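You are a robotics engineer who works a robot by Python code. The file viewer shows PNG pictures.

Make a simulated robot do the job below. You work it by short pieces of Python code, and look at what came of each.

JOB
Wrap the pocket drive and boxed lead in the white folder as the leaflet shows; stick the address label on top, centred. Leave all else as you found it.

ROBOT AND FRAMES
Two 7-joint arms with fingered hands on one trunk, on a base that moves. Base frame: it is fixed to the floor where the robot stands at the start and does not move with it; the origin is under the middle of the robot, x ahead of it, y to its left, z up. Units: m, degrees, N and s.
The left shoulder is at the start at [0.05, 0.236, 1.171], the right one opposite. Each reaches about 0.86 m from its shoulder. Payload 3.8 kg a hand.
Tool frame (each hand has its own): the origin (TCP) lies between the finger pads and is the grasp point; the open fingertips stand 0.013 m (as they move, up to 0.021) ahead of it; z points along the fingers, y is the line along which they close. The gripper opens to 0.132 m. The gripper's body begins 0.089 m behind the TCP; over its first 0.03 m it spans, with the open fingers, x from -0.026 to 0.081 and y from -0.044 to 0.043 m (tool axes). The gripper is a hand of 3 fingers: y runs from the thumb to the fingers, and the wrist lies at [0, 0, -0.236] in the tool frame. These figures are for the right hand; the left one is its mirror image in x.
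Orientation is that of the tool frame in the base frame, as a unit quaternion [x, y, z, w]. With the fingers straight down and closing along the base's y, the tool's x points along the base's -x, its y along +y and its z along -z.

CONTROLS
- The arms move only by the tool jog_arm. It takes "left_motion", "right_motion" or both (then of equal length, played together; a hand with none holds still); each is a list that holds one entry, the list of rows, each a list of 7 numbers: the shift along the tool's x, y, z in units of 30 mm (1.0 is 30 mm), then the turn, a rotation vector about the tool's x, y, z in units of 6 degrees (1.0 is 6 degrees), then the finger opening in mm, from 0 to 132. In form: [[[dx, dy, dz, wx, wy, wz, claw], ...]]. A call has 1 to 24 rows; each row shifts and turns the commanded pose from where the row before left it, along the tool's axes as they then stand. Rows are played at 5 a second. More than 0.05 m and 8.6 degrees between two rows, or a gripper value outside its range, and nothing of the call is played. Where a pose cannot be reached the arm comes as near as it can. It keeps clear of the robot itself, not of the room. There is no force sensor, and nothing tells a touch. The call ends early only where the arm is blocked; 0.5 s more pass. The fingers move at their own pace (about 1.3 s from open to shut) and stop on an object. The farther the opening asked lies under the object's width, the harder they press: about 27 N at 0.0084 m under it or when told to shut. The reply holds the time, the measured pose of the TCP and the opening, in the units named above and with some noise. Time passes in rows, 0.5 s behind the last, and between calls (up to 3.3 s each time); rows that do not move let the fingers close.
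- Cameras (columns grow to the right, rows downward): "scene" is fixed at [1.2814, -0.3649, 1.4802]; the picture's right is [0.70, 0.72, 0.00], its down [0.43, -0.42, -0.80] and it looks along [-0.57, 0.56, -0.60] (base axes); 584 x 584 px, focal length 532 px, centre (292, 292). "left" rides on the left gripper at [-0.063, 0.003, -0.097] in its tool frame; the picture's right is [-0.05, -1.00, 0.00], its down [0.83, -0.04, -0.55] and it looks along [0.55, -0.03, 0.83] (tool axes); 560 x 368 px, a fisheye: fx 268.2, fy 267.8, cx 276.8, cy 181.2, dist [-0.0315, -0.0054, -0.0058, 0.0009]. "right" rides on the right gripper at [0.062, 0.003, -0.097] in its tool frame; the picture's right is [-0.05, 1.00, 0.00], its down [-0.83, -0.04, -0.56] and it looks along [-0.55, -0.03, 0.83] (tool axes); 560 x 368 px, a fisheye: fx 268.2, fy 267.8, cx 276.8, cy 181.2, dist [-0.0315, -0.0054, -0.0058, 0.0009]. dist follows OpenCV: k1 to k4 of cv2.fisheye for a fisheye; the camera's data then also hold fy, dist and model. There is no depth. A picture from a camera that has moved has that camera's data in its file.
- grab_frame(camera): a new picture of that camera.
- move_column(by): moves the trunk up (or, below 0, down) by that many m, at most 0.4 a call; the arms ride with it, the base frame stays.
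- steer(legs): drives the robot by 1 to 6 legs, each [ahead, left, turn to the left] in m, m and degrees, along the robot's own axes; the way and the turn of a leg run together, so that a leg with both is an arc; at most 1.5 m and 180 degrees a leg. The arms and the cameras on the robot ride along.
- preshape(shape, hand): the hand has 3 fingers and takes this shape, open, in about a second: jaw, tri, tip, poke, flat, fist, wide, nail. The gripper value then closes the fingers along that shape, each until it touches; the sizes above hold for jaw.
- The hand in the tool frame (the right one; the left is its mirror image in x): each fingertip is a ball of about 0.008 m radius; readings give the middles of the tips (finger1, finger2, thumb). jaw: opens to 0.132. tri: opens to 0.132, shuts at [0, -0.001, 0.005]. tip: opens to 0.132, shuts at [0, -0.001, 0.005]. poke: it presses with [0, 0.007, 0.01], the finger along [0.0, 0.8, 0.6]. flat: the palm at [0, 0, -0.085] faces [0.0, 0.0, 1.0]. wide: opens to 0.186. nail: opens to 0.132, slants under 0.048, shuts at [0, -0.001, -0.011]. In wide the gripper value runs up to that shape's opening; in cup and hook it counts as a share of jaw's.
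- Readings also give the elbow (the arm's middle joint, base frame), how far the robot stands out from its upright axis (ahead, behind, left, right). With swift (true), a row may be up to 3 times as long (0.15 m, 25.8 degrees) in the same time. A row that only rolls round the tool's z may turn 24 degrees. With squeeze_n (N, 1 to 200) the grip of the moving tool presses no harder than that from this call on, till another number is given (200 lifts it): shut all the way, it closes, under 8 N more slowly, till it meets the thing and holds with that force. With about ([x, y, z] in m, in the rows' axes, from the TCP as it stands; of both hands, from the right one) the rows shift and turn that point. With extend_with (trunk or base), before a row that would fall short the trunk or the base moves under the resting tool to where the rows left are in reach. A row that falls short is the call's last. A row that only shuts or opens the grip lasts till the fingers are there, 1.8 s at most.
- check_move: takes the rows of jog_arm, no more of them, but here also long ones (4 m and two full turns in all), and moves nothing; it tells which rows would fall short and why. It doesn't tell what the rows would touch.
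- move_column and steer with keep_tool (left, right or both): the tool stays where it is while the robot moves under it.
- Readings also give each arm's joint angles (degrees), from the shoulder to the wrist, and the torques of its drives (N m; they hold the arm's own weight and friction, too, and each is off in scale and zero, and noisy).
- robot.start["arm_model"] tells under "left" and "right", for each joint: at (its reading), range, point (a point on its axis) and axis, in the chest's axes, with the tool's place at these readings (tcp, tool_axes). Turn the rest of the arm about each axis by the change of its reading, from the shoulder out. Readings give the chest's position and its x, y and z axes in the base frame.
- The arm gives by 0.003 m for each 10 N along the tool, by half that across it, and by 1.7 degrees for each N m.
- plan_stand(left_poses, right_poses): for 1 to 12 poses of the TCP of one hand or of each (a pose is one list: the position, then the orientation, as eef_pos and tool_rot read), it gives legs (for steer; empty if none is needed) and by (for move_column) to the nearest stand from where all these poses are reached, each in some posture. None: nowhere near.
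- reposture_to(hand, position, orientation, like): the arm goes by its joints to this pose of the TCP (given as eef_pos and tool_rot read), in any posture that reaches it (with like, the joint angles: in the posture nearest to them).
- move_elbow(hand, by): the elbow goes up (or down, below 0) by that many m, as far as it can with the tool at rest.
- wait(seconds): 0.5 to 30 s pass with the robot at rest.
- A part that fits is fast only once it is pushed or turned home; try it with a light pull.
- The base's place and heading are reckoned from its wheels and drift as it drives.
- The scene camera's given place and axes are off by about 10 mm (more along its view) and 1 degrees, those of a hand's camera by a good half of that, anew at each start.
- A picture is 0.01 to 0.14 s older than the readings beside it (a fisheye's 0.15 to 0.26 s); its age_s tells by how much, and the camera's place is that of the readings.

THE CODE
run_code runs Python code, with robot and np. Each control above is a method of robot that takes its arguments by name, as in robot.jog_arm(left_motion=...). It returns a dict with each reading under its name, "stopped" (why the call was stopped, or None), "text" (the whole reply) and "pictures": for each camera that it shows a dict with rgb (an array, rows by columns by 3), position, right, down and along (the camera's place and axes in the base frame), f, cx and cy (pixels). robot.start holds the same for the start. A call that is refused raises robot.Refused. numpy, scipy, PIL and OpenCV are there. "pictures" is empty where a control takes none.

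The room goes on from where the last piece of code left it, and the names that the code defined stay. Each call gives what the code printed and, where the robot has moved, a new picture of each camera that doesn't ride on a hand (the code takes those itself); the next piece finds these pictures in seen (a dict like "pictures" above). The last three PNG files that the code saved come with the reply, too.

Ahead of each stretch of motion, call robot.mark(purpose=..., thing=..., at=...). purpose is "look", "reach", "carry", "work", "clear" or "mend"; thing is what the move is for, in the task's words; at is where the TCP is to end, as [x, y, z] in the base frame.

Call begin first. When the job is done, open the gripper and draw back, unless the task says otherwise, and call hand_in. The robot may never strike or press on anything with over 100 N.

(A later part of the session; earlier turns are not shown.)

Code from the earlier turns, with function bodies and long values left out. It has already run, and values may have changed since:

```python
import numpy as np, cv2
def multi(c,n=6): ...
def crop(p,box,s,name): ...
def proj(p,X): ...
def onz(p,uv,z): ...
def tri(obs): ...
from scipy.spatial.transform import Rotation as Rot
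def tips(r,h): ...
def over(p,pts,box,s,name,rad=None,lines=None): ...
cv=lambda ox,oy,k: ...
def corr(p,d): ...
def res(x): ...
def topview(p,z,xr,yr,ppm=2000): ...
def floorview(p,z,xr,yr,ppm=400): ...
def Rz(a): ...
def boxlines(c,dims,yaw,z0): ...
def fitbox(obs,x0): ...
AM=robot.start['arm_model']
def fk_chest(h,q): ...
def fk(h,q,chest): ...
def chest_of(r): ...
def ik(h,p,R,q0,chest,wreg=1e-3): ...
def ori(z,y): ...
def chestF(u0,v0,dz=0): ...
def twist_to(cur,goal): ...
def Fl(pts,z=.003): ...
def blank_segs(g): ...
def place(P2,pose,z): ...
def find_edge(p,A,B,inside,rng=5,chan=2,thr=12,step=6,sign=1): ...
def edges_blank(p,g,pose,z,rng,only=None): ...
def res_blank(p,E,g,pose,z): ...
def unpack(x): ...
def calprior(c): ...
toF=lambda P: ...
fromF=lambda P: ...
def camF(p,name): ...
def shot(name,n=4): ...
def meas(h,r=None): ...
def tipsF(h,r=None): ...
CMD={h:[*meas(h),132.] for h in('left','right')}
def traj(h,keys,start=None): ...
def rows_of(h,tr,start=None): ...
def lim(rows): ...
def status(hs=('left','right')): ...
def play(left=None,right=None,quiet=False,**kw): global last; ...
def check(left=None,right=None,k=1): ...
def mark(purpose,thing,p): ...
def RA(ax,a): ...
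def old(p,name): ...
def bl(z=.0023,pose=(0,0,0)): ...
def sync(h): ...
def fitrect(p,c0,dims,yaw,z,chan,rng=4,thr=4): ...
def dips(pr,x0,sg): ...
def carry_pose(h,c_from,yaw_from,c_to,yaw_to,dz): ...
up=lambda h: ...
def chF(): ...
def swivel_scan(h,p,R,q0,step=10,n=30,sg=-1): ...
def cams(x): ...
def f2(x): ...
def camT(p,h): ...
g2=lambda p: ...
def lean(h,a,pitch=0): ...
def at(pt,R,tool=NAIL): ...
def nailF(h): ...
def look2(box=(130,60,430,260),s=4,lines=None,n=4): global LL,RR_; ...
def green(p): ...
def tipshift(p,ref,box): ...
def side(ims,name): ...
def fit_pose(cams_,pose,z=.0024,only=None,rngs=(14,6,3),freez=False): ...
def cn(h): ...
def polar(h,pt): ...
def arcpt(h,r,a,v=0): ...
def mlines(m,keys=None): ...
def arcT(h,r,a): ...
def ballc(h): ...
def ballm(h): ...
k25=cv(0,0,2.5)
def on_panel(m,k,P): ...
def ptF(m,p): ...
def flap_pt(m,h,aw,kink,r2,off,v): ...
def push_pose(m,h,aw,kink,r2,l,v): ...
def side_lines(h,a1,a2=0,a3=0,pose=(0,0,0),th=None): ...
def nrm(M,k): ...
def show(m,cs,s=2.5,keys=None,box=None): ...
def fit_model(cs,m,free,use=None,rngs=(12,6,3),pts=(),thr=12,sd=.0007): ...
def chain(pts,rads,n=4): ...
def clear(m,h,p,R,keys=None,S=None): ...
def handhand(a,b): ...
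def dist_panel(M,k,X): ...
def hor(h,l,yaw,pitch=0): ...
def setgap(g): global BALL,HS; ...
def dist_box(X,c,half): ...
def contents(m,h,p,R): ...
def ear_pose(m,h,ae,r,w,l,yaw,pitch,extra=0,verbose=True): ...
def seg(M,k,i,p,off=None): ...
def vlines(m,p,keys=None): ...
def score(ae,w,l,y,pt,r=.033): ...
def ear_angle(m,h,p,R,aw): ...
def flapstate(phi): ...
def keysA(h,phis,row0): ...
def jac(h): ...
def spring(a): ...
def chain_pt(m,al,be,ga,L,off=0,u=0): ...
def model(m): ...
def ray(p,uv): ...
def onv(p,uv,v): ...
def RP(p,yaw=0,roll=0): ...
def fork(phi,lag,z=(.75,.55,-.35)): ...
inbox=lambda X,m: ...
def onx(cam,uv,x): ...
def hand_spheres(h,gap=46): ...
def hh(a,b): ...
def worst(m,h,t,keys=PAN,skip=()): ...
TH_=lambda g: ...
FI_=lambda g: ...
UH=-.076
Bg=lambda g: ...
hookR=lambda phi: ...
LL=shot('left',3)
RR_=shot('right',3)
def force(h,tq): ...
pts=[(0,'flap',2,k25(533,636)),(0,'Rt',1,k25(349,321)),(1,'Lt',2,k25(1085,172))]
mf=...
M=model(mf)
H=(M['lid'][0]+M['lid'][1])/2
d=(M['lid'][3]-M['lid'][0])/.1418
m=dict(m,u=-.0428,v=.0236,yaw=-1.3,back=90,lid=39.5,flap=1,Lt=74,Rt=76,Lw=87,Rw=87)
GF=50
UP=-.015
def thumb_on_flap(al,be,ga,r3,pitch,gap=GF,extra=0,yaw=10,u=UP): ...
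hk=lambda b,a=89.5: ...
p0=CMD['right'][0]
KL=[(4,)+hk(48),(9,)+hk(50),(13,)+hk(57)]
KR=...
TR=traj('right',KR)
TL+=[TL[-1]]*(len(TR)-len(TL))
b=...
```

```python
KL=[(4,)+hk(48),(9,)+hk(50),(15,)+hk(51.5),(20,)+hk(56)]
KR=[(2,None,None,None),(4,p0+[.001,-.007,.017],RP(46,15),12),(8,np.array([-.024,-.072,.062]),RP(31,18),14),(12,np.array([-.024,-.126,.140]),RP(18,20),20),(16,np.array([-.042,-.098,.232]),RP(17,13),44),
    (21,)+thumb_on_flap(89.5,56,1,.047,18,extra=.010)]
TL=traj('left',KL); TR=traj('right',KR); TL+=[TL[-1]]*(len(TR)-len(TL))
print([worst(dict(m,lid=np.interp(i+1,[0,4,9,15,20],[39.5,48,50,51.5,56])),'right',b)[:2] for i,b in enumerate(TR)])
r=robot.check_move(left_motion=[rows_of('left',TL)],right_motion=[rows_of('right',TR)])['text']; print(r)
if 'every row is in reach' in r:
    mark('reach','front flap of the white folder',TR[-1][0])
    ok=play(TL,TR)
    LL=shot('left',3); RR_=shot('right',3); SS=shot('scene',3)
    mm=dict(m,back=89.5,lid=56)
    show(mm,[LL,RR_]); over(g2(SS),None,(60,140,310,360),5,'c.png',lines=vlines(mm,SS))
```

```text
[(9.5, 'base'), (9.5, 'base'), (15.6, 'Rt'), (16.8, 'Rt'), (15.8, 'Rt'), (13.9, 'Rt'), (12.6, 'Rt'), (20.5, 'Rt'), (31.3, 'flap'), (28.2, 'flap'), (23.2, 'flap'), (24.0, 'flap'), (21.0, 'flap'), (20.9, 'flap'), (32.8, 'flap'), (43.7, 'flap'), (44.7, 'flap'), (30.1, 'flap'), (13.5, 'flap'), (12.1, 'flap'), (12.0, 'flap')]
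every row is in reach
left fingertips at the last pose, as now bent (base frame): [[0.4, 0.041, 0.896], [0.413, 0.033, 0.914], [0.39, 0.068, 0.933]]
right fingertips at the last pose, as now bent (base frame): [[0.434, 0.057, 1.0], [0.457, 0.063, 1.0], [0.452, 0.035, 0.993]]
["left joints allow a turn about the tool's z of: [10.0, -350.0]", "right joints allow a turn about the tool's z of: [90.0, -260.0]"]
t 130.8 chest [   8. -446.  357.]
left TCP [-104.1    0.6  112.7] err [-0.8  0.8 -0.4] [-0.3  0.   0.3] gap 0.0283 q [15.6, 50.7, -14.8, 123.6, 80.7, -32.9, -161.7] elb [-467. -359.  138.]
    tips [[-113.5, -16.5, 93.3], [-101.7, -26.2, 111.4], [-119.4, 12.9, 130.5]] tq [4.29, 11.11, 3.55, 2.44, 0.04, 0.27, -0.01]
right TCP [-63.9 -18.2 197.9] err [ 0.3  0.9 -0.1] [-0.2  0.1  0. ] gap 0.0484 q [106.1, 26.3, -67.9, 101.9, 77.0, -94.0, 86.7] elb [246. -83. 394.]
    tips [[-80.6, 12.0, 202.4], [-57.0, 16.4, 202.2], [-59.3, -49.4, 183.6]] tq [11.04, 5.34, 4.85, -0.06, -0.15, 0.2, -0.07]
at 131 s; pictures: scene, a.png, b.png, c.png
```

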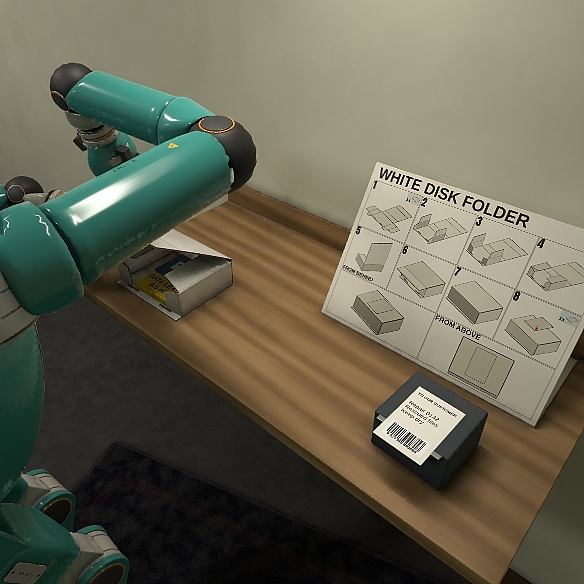

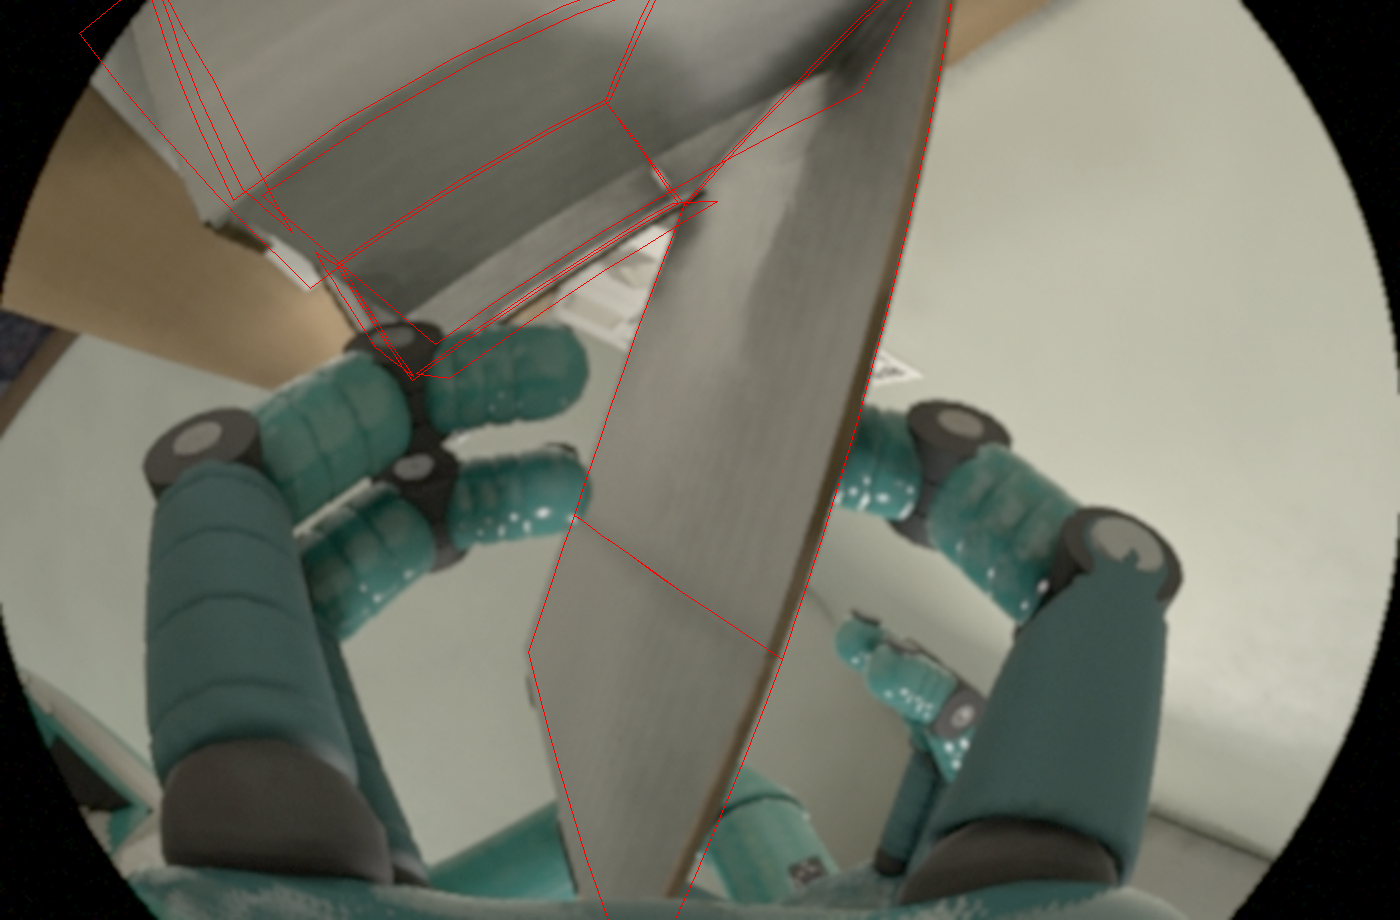

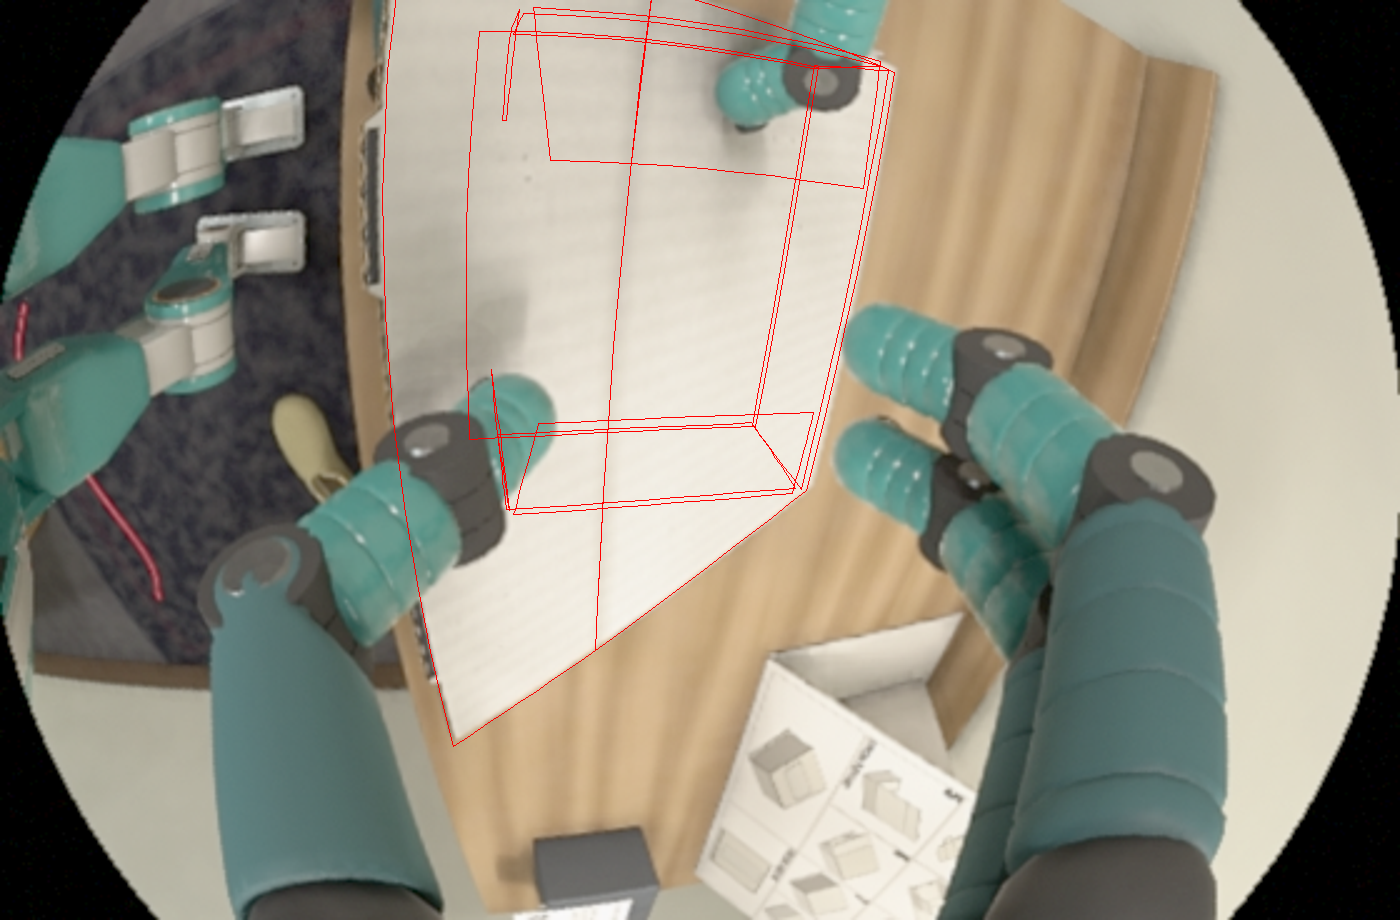

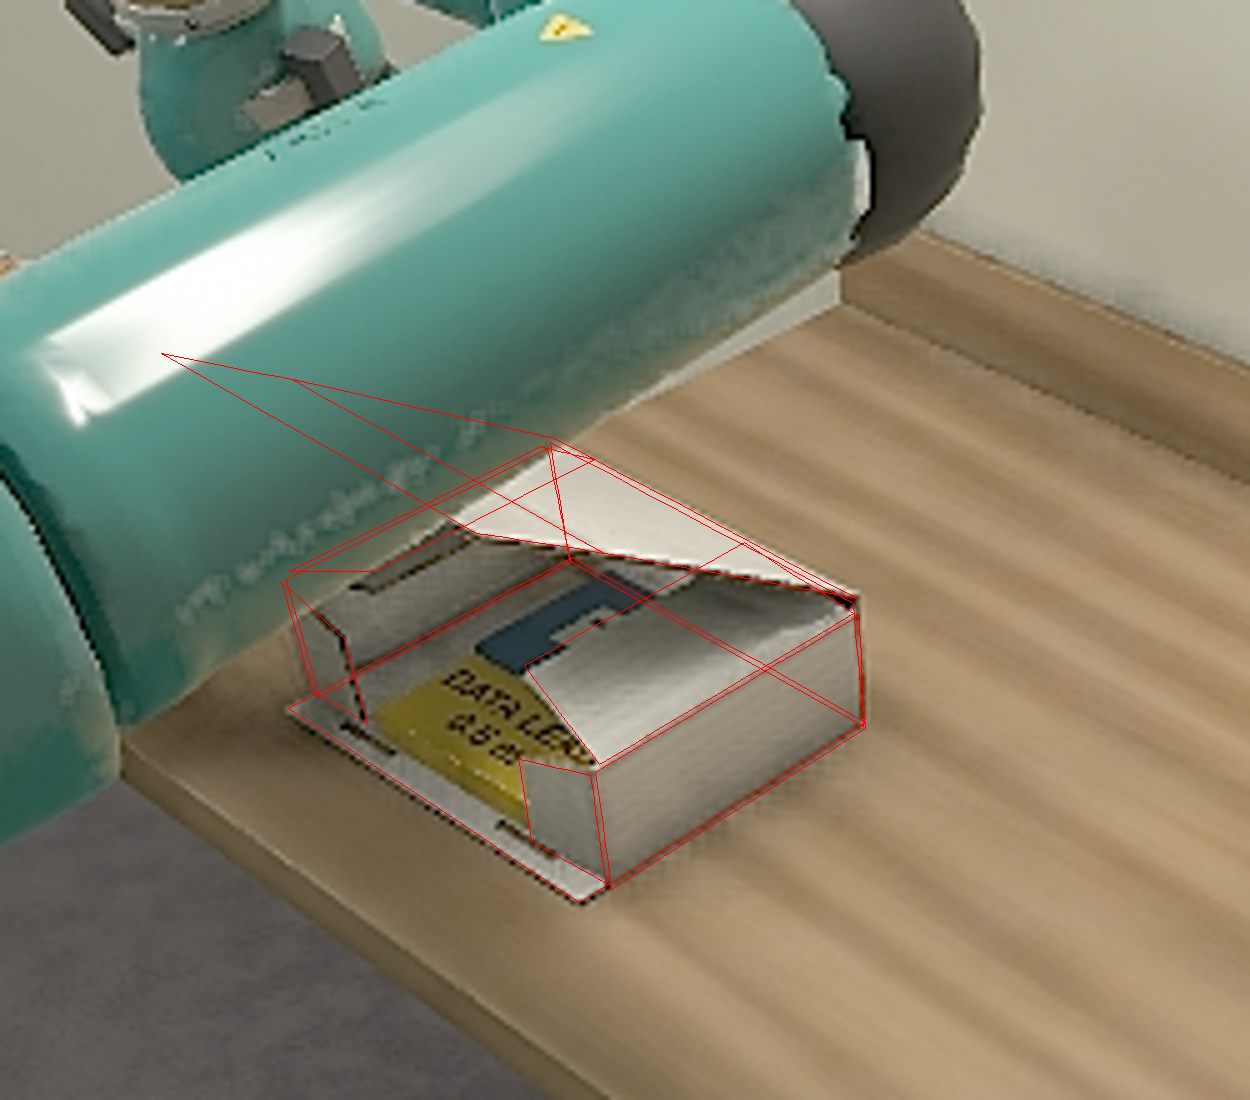

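```python
m=dict(m,back=89.5,lid=56)
def tf(be,ga,p,N,al=89.7,gap=GF):
    a=al+be+ga-180-p; r3=.046-.008*np.radians(a+42); return thumb_on_flap(al,be,ga,r3,p,gap,extra=-.0006*N)
ST=[(3,58,8,19,2),(7,60,9,20,2),(11,70,10,22,2),(15,83,12,25,2.5),(18,90,17,28,3),(24,90,38,34,4)]
KR=[(r,)+tf(be,ga,p,N) for r,be,ga,p,N in ST]
GBk=14; RB=hor('left',20,0,-4); DS=np.array([-.021,.0356,-.021])
PBk=lambda gapv:at(ptF(m,[UP,.0725+gapv,.052]),RB,DS)
pl,Rl,_=CMD['left']
sl=Slerp([0,1],Rot.from_matrix([Rl,RB])) if 'Slerp' in globals() else None
from scipy.spatial.transform import Slerp
sl=Slerp([0,1],Rot.from_matrix([Rl,RB])); Ri=lambda f:sl(f).as_matrix()
print('turn',np.degrees(Rot.from_matrix(Rl.T@RB).magnitude()),np.round(PBk(0)*1000))
KL=[(2,None,None,None),(7,pl+[-.062,-.006,.014],Ri(.06),30),(12,np.array([-.178,.062,.128]),Ri(.36),26),(18,np.array([-.135,.135,.085]),Ri(.76),18),(24,PBk(.003),RB,GBk)]
TL=traj('left',KL); TR=traj('right',KR)
for i,(a,b) in enumerate(zip(TL,TR)):
    rr=[0]+[s[0] for s in ST]; mm=dict(m,lid=np.interp(i+1,rr,[56]+[s[1] for s in ST]),flap=np.interp(i+1,rr,[1]+[s[2] for s in ST]),Lt=80,Rt=80)
    print(i+1,round(mm['lid']),round(mm['flap']),'R',worst(mm,'right',b,skip=range(3)),'L',worst(mm,'left',a),worst(mm,'left',a,skip=range(4)),hh(a,b))
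check(TL,TR)
```

```text
turn 118.09073328982016 [-82. 116.  19.]
1 57 3 R (10.0, 'flap', 3) L (1.3, 'lid', 0) (9.1, 'Lt', 16) (56.5, (4, 12))
2 57 6 R (4.6, 'flap', 3) L (2.6, 'lid', 0) (9.1, 'Lt', 16) (52.3, (4, 12))
3 58 8 R (2.5, 'flap', 3) L (4.7, 'lid', 0) (11.8, 'Lt', 16) (52.8, (2, 12))
4 58 8 R (2.2, 'flap', 3) L (7.7, 'lid', 0) (10.3, 'lid', 24) (60.1, (0, 12))
5 59 8 R (2.8, 'flap', 3) L (6.4, 'flap', 24) (6.4, 'flap', 24) (71.2, (24, 12))
6 60 9 R (3.3, 'flap', 3) L (7.2, 'flap', 24) (7.2, 'flap', 24) (78.8, (24, 12))
7 60 9 R (3.0, 'flap', 3) L (13.1, 'flap', 24) (13.1, 'flap', 24) (83.0, (24, 12))
8 62 9 R (6.7, 'flap', 3) L (14.7, 'flap', 26) (14.7, 'flap', 26) (80.6, (24, 12))
9 65 10 R (7.3, 'flap', 3) L (14.4, 'flap', 28) (14.4, 'flap', 28) (76.1, (24, 12))
10 68 10 R (6.3, 'flap', 3) L (21.5, 'lid', 28) (21.5, 'lid', 28) (69.2, (28, 12))
11 70 10 R (5.3, 'flap', 3) L (31.4, 'lid', 16) (31.4, 'lid', 16) (67.3, (28, 12))
12 73 10 R (6.7, 'flap', 3) L (39.8, 'lid', 16) (39.8, 'lid', 16) (69.1, (31, 16))
13 76 11 R (6.8, 'flap', 3) L (47.0, 'lid', 16) (47.0, 'lid', 16) (70.7, (32, 17))
14 80 12 R (6.9, 'flap', 3) L (51.0, 'lid', 16) (51.0, 'lid', 16) (78.1, (20, 16))
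15 83 12 R (7.9, 'flap', 3) L (48.6, 'lid', 12) (48.6, 'lid', 12) (84.1, (20, 16))
16 85 14 R (7.0, 'flap', 3) L (41.4, 'lid', 12) (41.4, 'lid', 12) (94.5, (20, 16))
17 88 15 R (6.7, 'flap', 3) L (34.9, 'lid', 12) (34.9, 'lid', 12) (106.0, (20, 16))
18 90 17 R (9.5, 'flap', 3) L (30.2, 'lid', 12) (30.2, 'lid', 12) (113.1, (20, 16))
19 90 20 R (8.8, 'flap', 3) L (23.0, 'lid', 12) (23.0, 'lid', 12) (107.9, (45, 18))
20 90 24 R (7.5, 'Lt', 12) L (14.0, 'back', 12) (14.0, 'back', 12) (98.0, (45, 17))
21 90 28 R (6.4, 'Lt', 12) L (7.5, 'back', 13) (7.5, 'back', 13) (88.2, (45, 16))
22 90 31 R (5.7, 'Lt', 12) L (4.3, 'back', 15) (4.3, 'back', 15) (80.0, (45, 16))
23 90 34 R (5.3, 'Lt', 12) L (3.3, 'back', 16) (3.3, 'back', 16) (74.5, (45, 16))
24 90 38 R (5.3, 'Lt', 12) L (2.6, 'back', 16) (2.6, 'back', 16) (71.7, (45, 16))
left 24 (np.float64(19.3), np.float64(8.7))
right 24 (np.float64(11.2), np.float64(1.3))
every row is in reach
left fingertips at the last pose, as now bent (base frame): [[0.431, 0.171, 0.839], [0.428, 0.195, 0.838], [0.386, 0.177, 0.824]]
right fingertips at the last pose, as now bent (base frame): [[0.434, 0.035, 0.882], [0.457, 0.042, 0.882], [0.461, -0.016, 0.846]]
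at 131 s; pictures: scene
```

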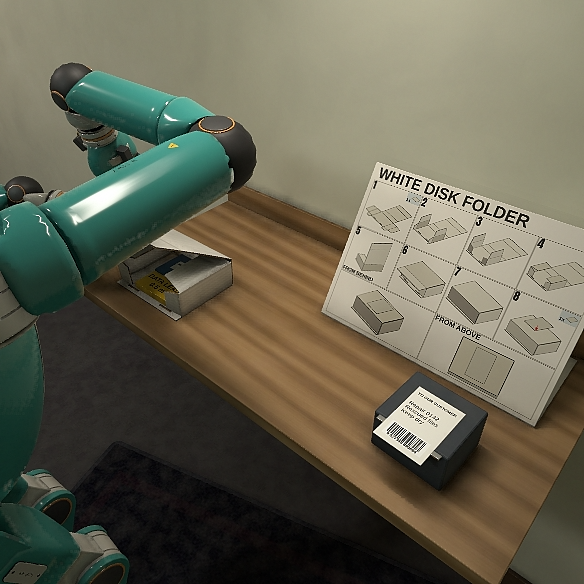

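```python
ST=[(3,58,8,19,2),(8,59.5,9,20,2),(12,69,10,22,2),(16,81,12,25,2.5),(21,90,18,28,3)]
KR=[(r,)+tf(be,ga,p,N) for r,be,ga,p,N in ST]
KL=[(2,None,None,None),(7,pl+[-.066,-.008,.010],Ri(.03),30),(12,np.array([-.182,.062,.128]),Ri(.32),26),(18,np.array([-.140,.145,.085]),Ri(.72),18),(24,PBk(.025),RB,GBk)]
TL=traj('left',KL); TR=traj('right',KR); TR+=[TR[-1]]*3
o=[]
for i,(a,b) in enumerate(zip(TL,TR)):
    rr=[0]+[s[0] for s in ST]; mm=dict(m,lid=np.interp(i+1,rr,[56]+[s[1] for s in ST]),flap=np.interp(i+1,rr,[1]+[s[2] for s in ST]),Lt=80,Rt=80)
    o.append((worst(mm,'left',a,skip=range(4))[:2],hh(a,b)[0]))
print(o,lim(rows_of('left',TL)))
r=robot.check_move(left_motion=[rows_of('left',TL)],right_motion=[rows_of('right',TR)])['text']; print(r)
if 'every row is in reach' in r and lim(rows_of('left',TL))[1]<8.55:
    mark('work','lid of the white folder',TR[-1][0])
    ok=play(TL,TR)
    LL=shot('left',3); RR_=shot('right',3); SS=shot('scene',3)
    mm=dict(m,back=89.7,lid=90,flap=18,Lt=90,Rt=90,Lw=90,Rw=90)
    show(mm,[LL,RR_]); over(g2(SS),None,(60,140,310,360),5,'c.png',lines=vlines(mm,SS))
```

```text
[((9.1, 'Lt'), 56.4), ((9.1, 'Lt'), 52.1), ((11.3, 'Lt'), 53.4), ((13.0, 'lid'), 62.3), ((11.5, 'lid'), 75.4), ((15.2, 'flap'), 86.8), ((20.9, 'flap'), 92.3), ((21.8, 'flap'), 91.3), ((21.5, 'flap'), 86.6), ((21.0, 'lid'), 81.0), ((30.3, 'lid'), 74.7), ((37.7, 'lid'), 75.4), ((42.9, 'lid'), 74.4), ((46.4, 'lid'), 78.9), ((47.6, 'lid'), 87.8), ((42.4, 'lid'), 97.4), ((37.4, 'lid'), 108.0), ((34.2, 'lid'), 115.4), ((29.1, 'back'), 114.9), ((23.9, 'back'), 106.1), ((21.1, 'back'), 98.4), ((21.2, 'back'), 93.5), ((20.3, 'desk'), 91.6), ((15.3, 'desk'), 91.1)] (np.float64(21.0), np.float64(8.6))
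every row is in reach
left fingertips at the last pose, as now bent (base frame): [[0.429, 0.193, 0.839], [0.426, 0.217, 0.837], [0.384, 0.199, 0.823]]
right fingertips at the last pose, as now bent (base frame): [[0.434, 0.033, 0.889], [0.457, 0.039, 0.889], [0.462, -0.022, 0.86]]
at 131 s; pictures: scene
```

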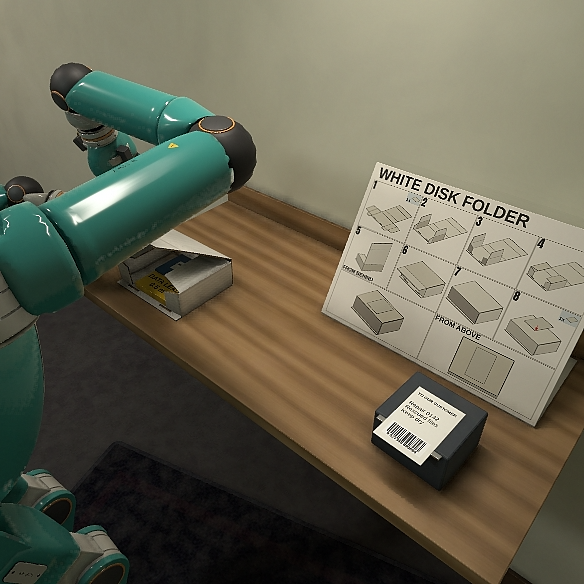

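```python
KL=[(2,None,None,None),(7,pl+[-.066,-.008,.010],Ri(.05),30),(12,np.array([-.182,.062,.128]),Ri(.35),26),(18,np.array([-.140,.145,.085]),Ri(.745),18),(24,PBk(.025),RB,GBk)]
TL=traj('left',KL); print(lim(rows_of('left',TL)))
o=[]
for i,(a,b) in enumerate(zip(TL,TR)):
    rr=[0]+[s[0] for s in ST]; mm=dict(m,lid=np.interp(i+1,rr,[56]+[s[1] for s in ST]),flap=np.interp(i+1,rr,[1]+[s[2] for s in ST]),Lt=80,Rt=80)
    o.append(worst(mm,'left',a,skip=range(4))[0])
print(o)
r=robot.check_move(left_motion=[rows_of('left',TL)],right_motion=[rows_of('right',TR)])['text']
if 'every row is in reach' in r and lim(rows_of('left',TL))[1]<8.55 and min(o)>7:
    mark('work','lid of the white folder',TR[-1][0])
    ok=play(TL,TR)
    LL=shot('left',3); RR_=shot('right',3); SS=shot('scene',3)
    mm=dict(m,back=89.7,lid=90,flap=18,Lt=90,Rt=90,Lw=90,Rw=90)
    show(mm,[LL,RR_]); over(g2(SS),None,(60,140,310,360),5,'c.png',lines=vlines(mm,SS))
```

```text
(np.float64(21.0), np.float64(8.7))
[9.1, 9.1, 11.3, 12.8, 11.2, 14.4, 19.9, 20.7, 19.6, 20.2, 31.0, 37.6, 43.8, 47.9, 49.1, 43.2, 38.4, 35.3, 29.9, 24.6, 21.8, 21.7, 20.3, 15.3]
at 131 s; pictures: scene
```

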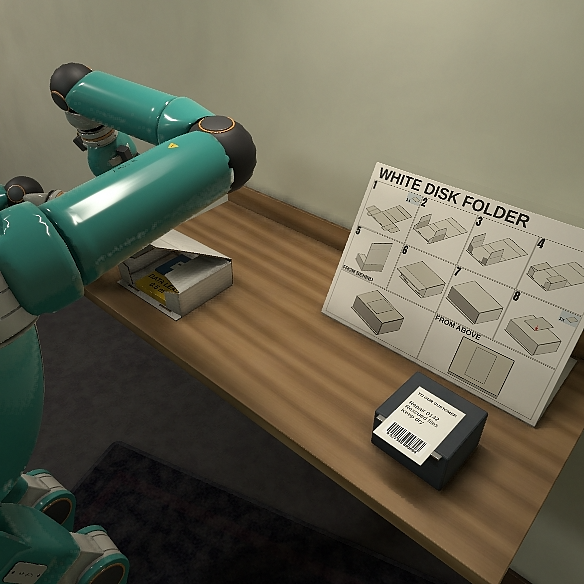

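```python
w=np.interp(np.arange(1,25),[0,3,8,20,25],[0,0,1,1,0]); f=np.cumsum(w)/w.sum()
TL=[(p,Ri(min(1,x)),c) for (p,R,c),x in zip(TL,f)]; print(lim(rows_of('left',TL)))
o=[]
for i,(a,b) in enumerate(zip(TL,TR)):
    rr=[0]+[s[0] for s in ST]; mm=dict(m,lid=np.interp(i+1,rr,[56]+[s[1] for s in ST]),flap=np.interp(i+1,rr,[1]+[s[2] for s in ST]),Lt=80,Rt=80)
    o.append(worst(mm,'left',a,skip=range(4))[0])
print(o)
r=robot.check_move(left_motion=[rows_of('left',TL)],right_motion=[rows_of('right',TR)])['text']; print(r[:200])
if 'every row is in reach' in r and lim(rows_of('left',TL))[1]<8.55 and min(o)>7:
    mark('work','lid of the white folder',TR[-1][0])
    ok=play(TL,TR)
    LL=shot('left',3); RR_=shot('right',3); SS=shot('scene',3)
    mm=dict(m,back=89.7,lid=90,flap=18,Lt=90,Rt=90,Lw=90,Rw=90)
    show(mm,[LL,RR_]); over(g2(SS),None,(60,140,310,360),5,'c.png',lines=vlines(mm,SS))
```

```text
(np.float64(21.0), np.float64(6.9))
[9.1, 9.1, 11.2, 12.7, 10.5, 12.4, 16.6, 16.6, 13.5, 19.6, 30.6, 38.1, 45.7, 50.3, 50.4, 43.9, 39.0, 36.1, 31.0, 25.8, 23.4, 22.9, 20.3, 15.3]
every row is in reach
left fingertips at the last pose, as now bent (base frame): [[0.429, 0.193, 0.839], [0.426, 0.217, 0.838], [0.384, 0.199, 0.824]]
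right fingertips at the last pose, as now bent (
["left joints allow a turn about the tool's z of: [110.0, -240.0]", "right joints allow a turn about the tool's z of: [100.0, -360.0]"]
t 136.1 chest [   8. -446.  357.]
left TCP [-83.2 140.2  18.4] err [-1.8 -0.5 -0.3] [-0.1  0.1  0.3] gap 0.0129 q [71.4, 28.9, -35.1, 57.3, 70.6, -89.9, -58.7] elb [-294. -109.  222.]
    tips [[-73.2, 129.6, 33.3], [-72.8, 153.0, 31.9], [-102.4, 141.2, 24.0]] tq [12.38, 8.82, 3.79, 2.56, 0.13, 0.19, -0.05]
right TCP [-63.5 -60.4  78.9] err [1.1 0.3 2.8] [-0.3  0.1 -0.2] gap 0.0476 q [97.3, 22.0, -83.2, 114.7, 53.3, -89.8, 105.1] elb [239. -87. 329.]
    tips [[-80.0, -31.3, 88.8], [-56.3, -27.0, 88.9], [-59.5, -86.7, 60.2]] tq [8.98, 3.51, 2.87, 0.74, 0.02, 0.25, -0.09]
at 136 s; pictures: scene, a.png, b.png, c.png
```

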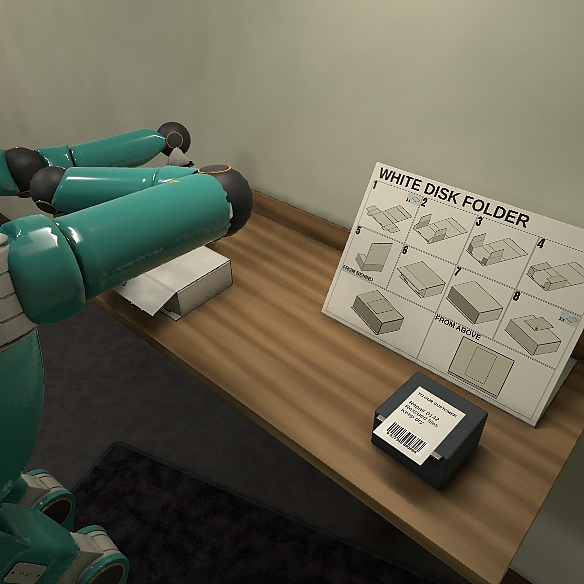

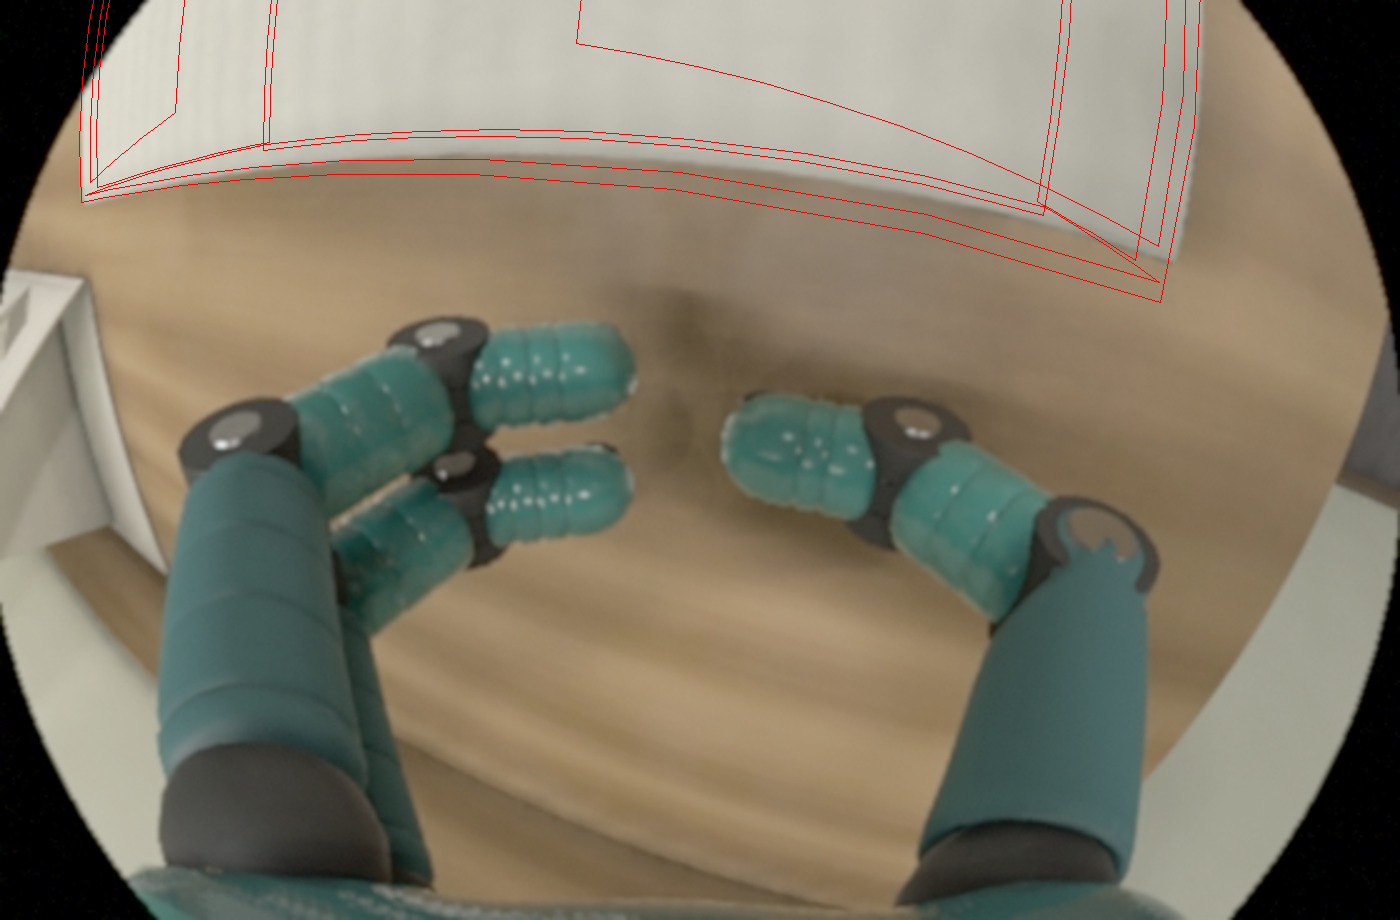

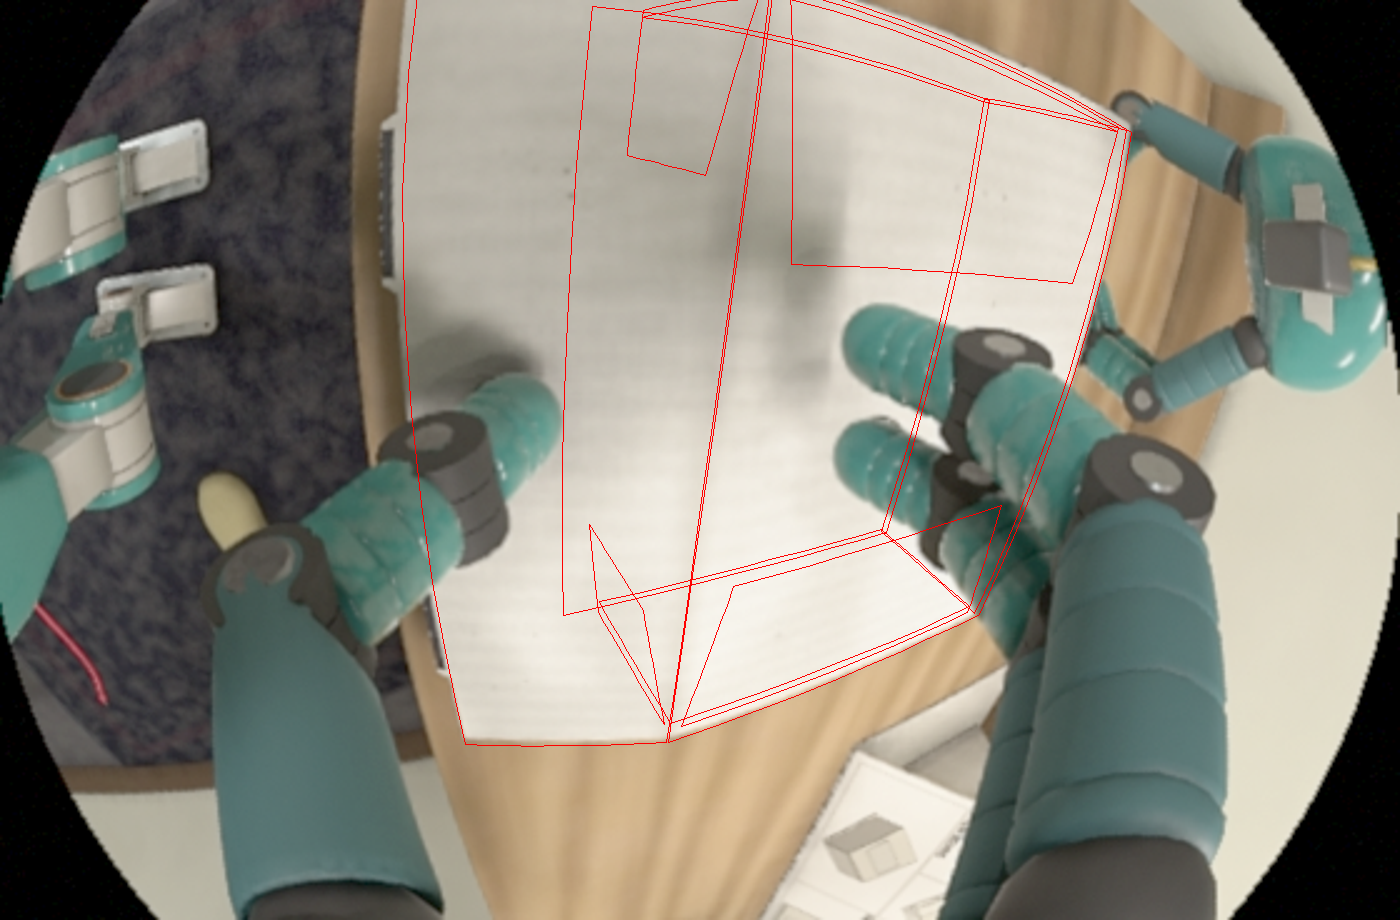

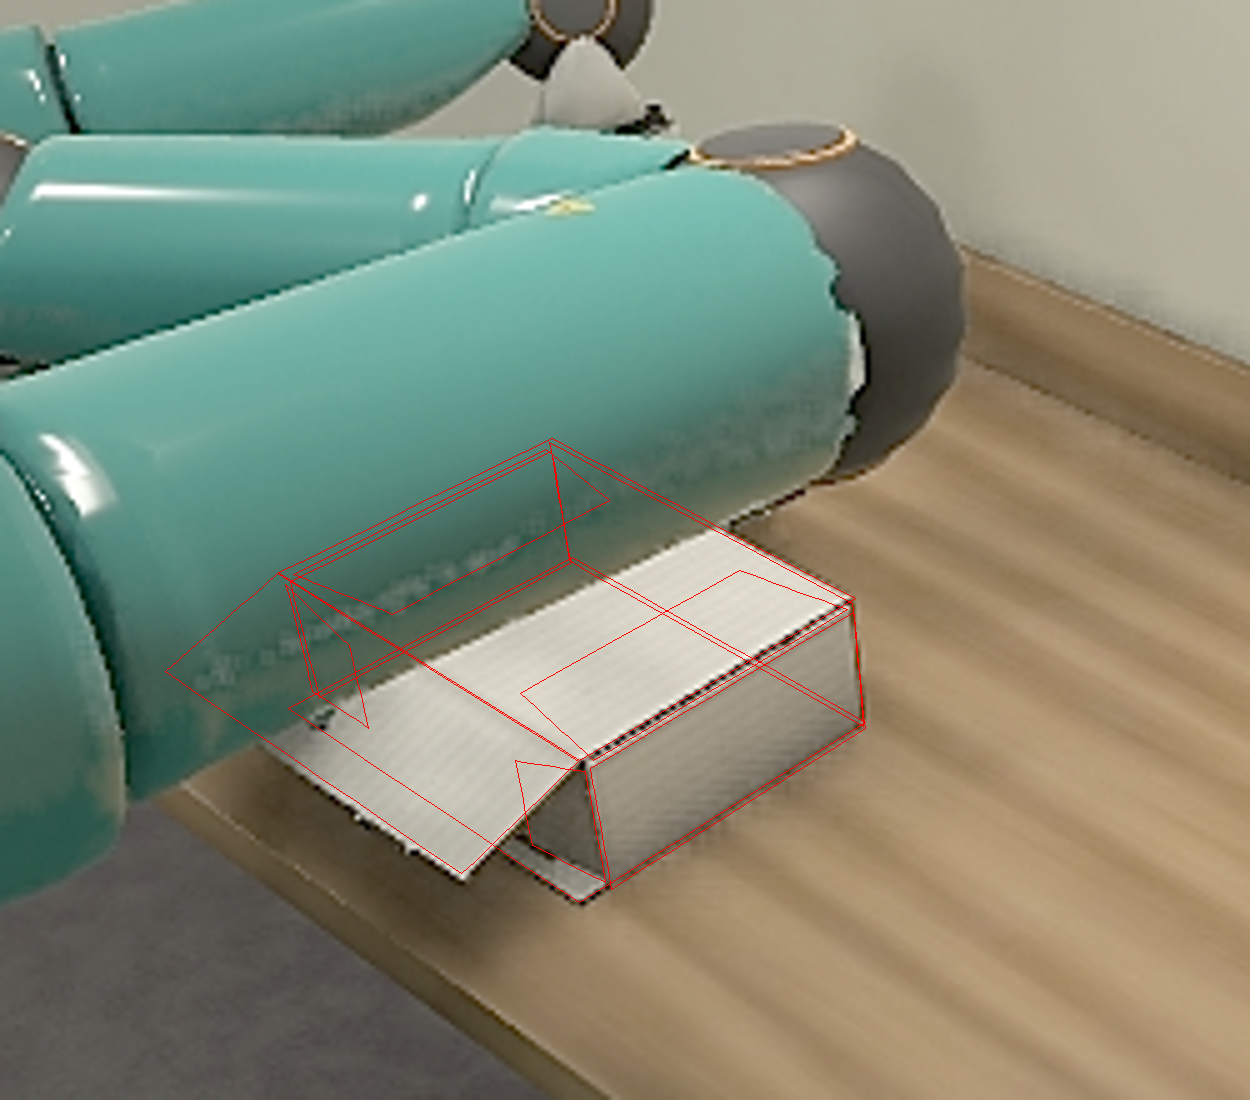

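```python
pts=[(2,'base',1,(lambda x,y:np.array([60+x/5-.5,140+y/5-.5]))(581,904))]
k5t=cv(60,140,5)
pts=[(2,'base',1,k5t(581,904)),(2,'flap',2,k5t(463,881)),(1,'flap',2,k25(465,741))]
mf=fit_model([LL,RR_,SS],mm,['u','v','yaw','back','lid','flap'],use={'lid':[0,1,3],'flap':[1,2]},pts=pts,rngs=(8,4,3),sd=.0015,thr=10)
def thumb_state(mf,tip=None):
    M=model(mf); b=tipsF('right')[2] if tip is None else tip; H=M['flap'][0]; d=(M['flap'][3]-H)/.0602; n=nrm(M,'flap')
    print('r3',round((b-H)@d*1000,1),'off',round(abs((b-H)@n)*1000,1),'hinge',inbox(H,mf),'end',inbox(M['flap'][3],mf),'ball',inbox(b,mf))
thumb_state(mf)
show(mf,[LL,RR_],keys=['lid','flap','base']); over(g2(SS),None,(110,230,260,340),9,'c.png')
```

```text
{'u': -44.0, 'v': 22.9, 'yaw': -0.1, 'back': 90.7, 'lid': 89.7, 'flap': 18.9} n 236 res 0.23 [-1.8 -0.3  0.3  0.3 -0.4 -0.7  0.7  0.9 -0.3]
r3 36.1 off 12.5 hinge [-96.9, -71.5, 60.3] end [-96.9, -128.3, 40.4] ball [-15.2, -109.7, 60.2]
at 136 s; pictures: a.png, b.png, c.png
```

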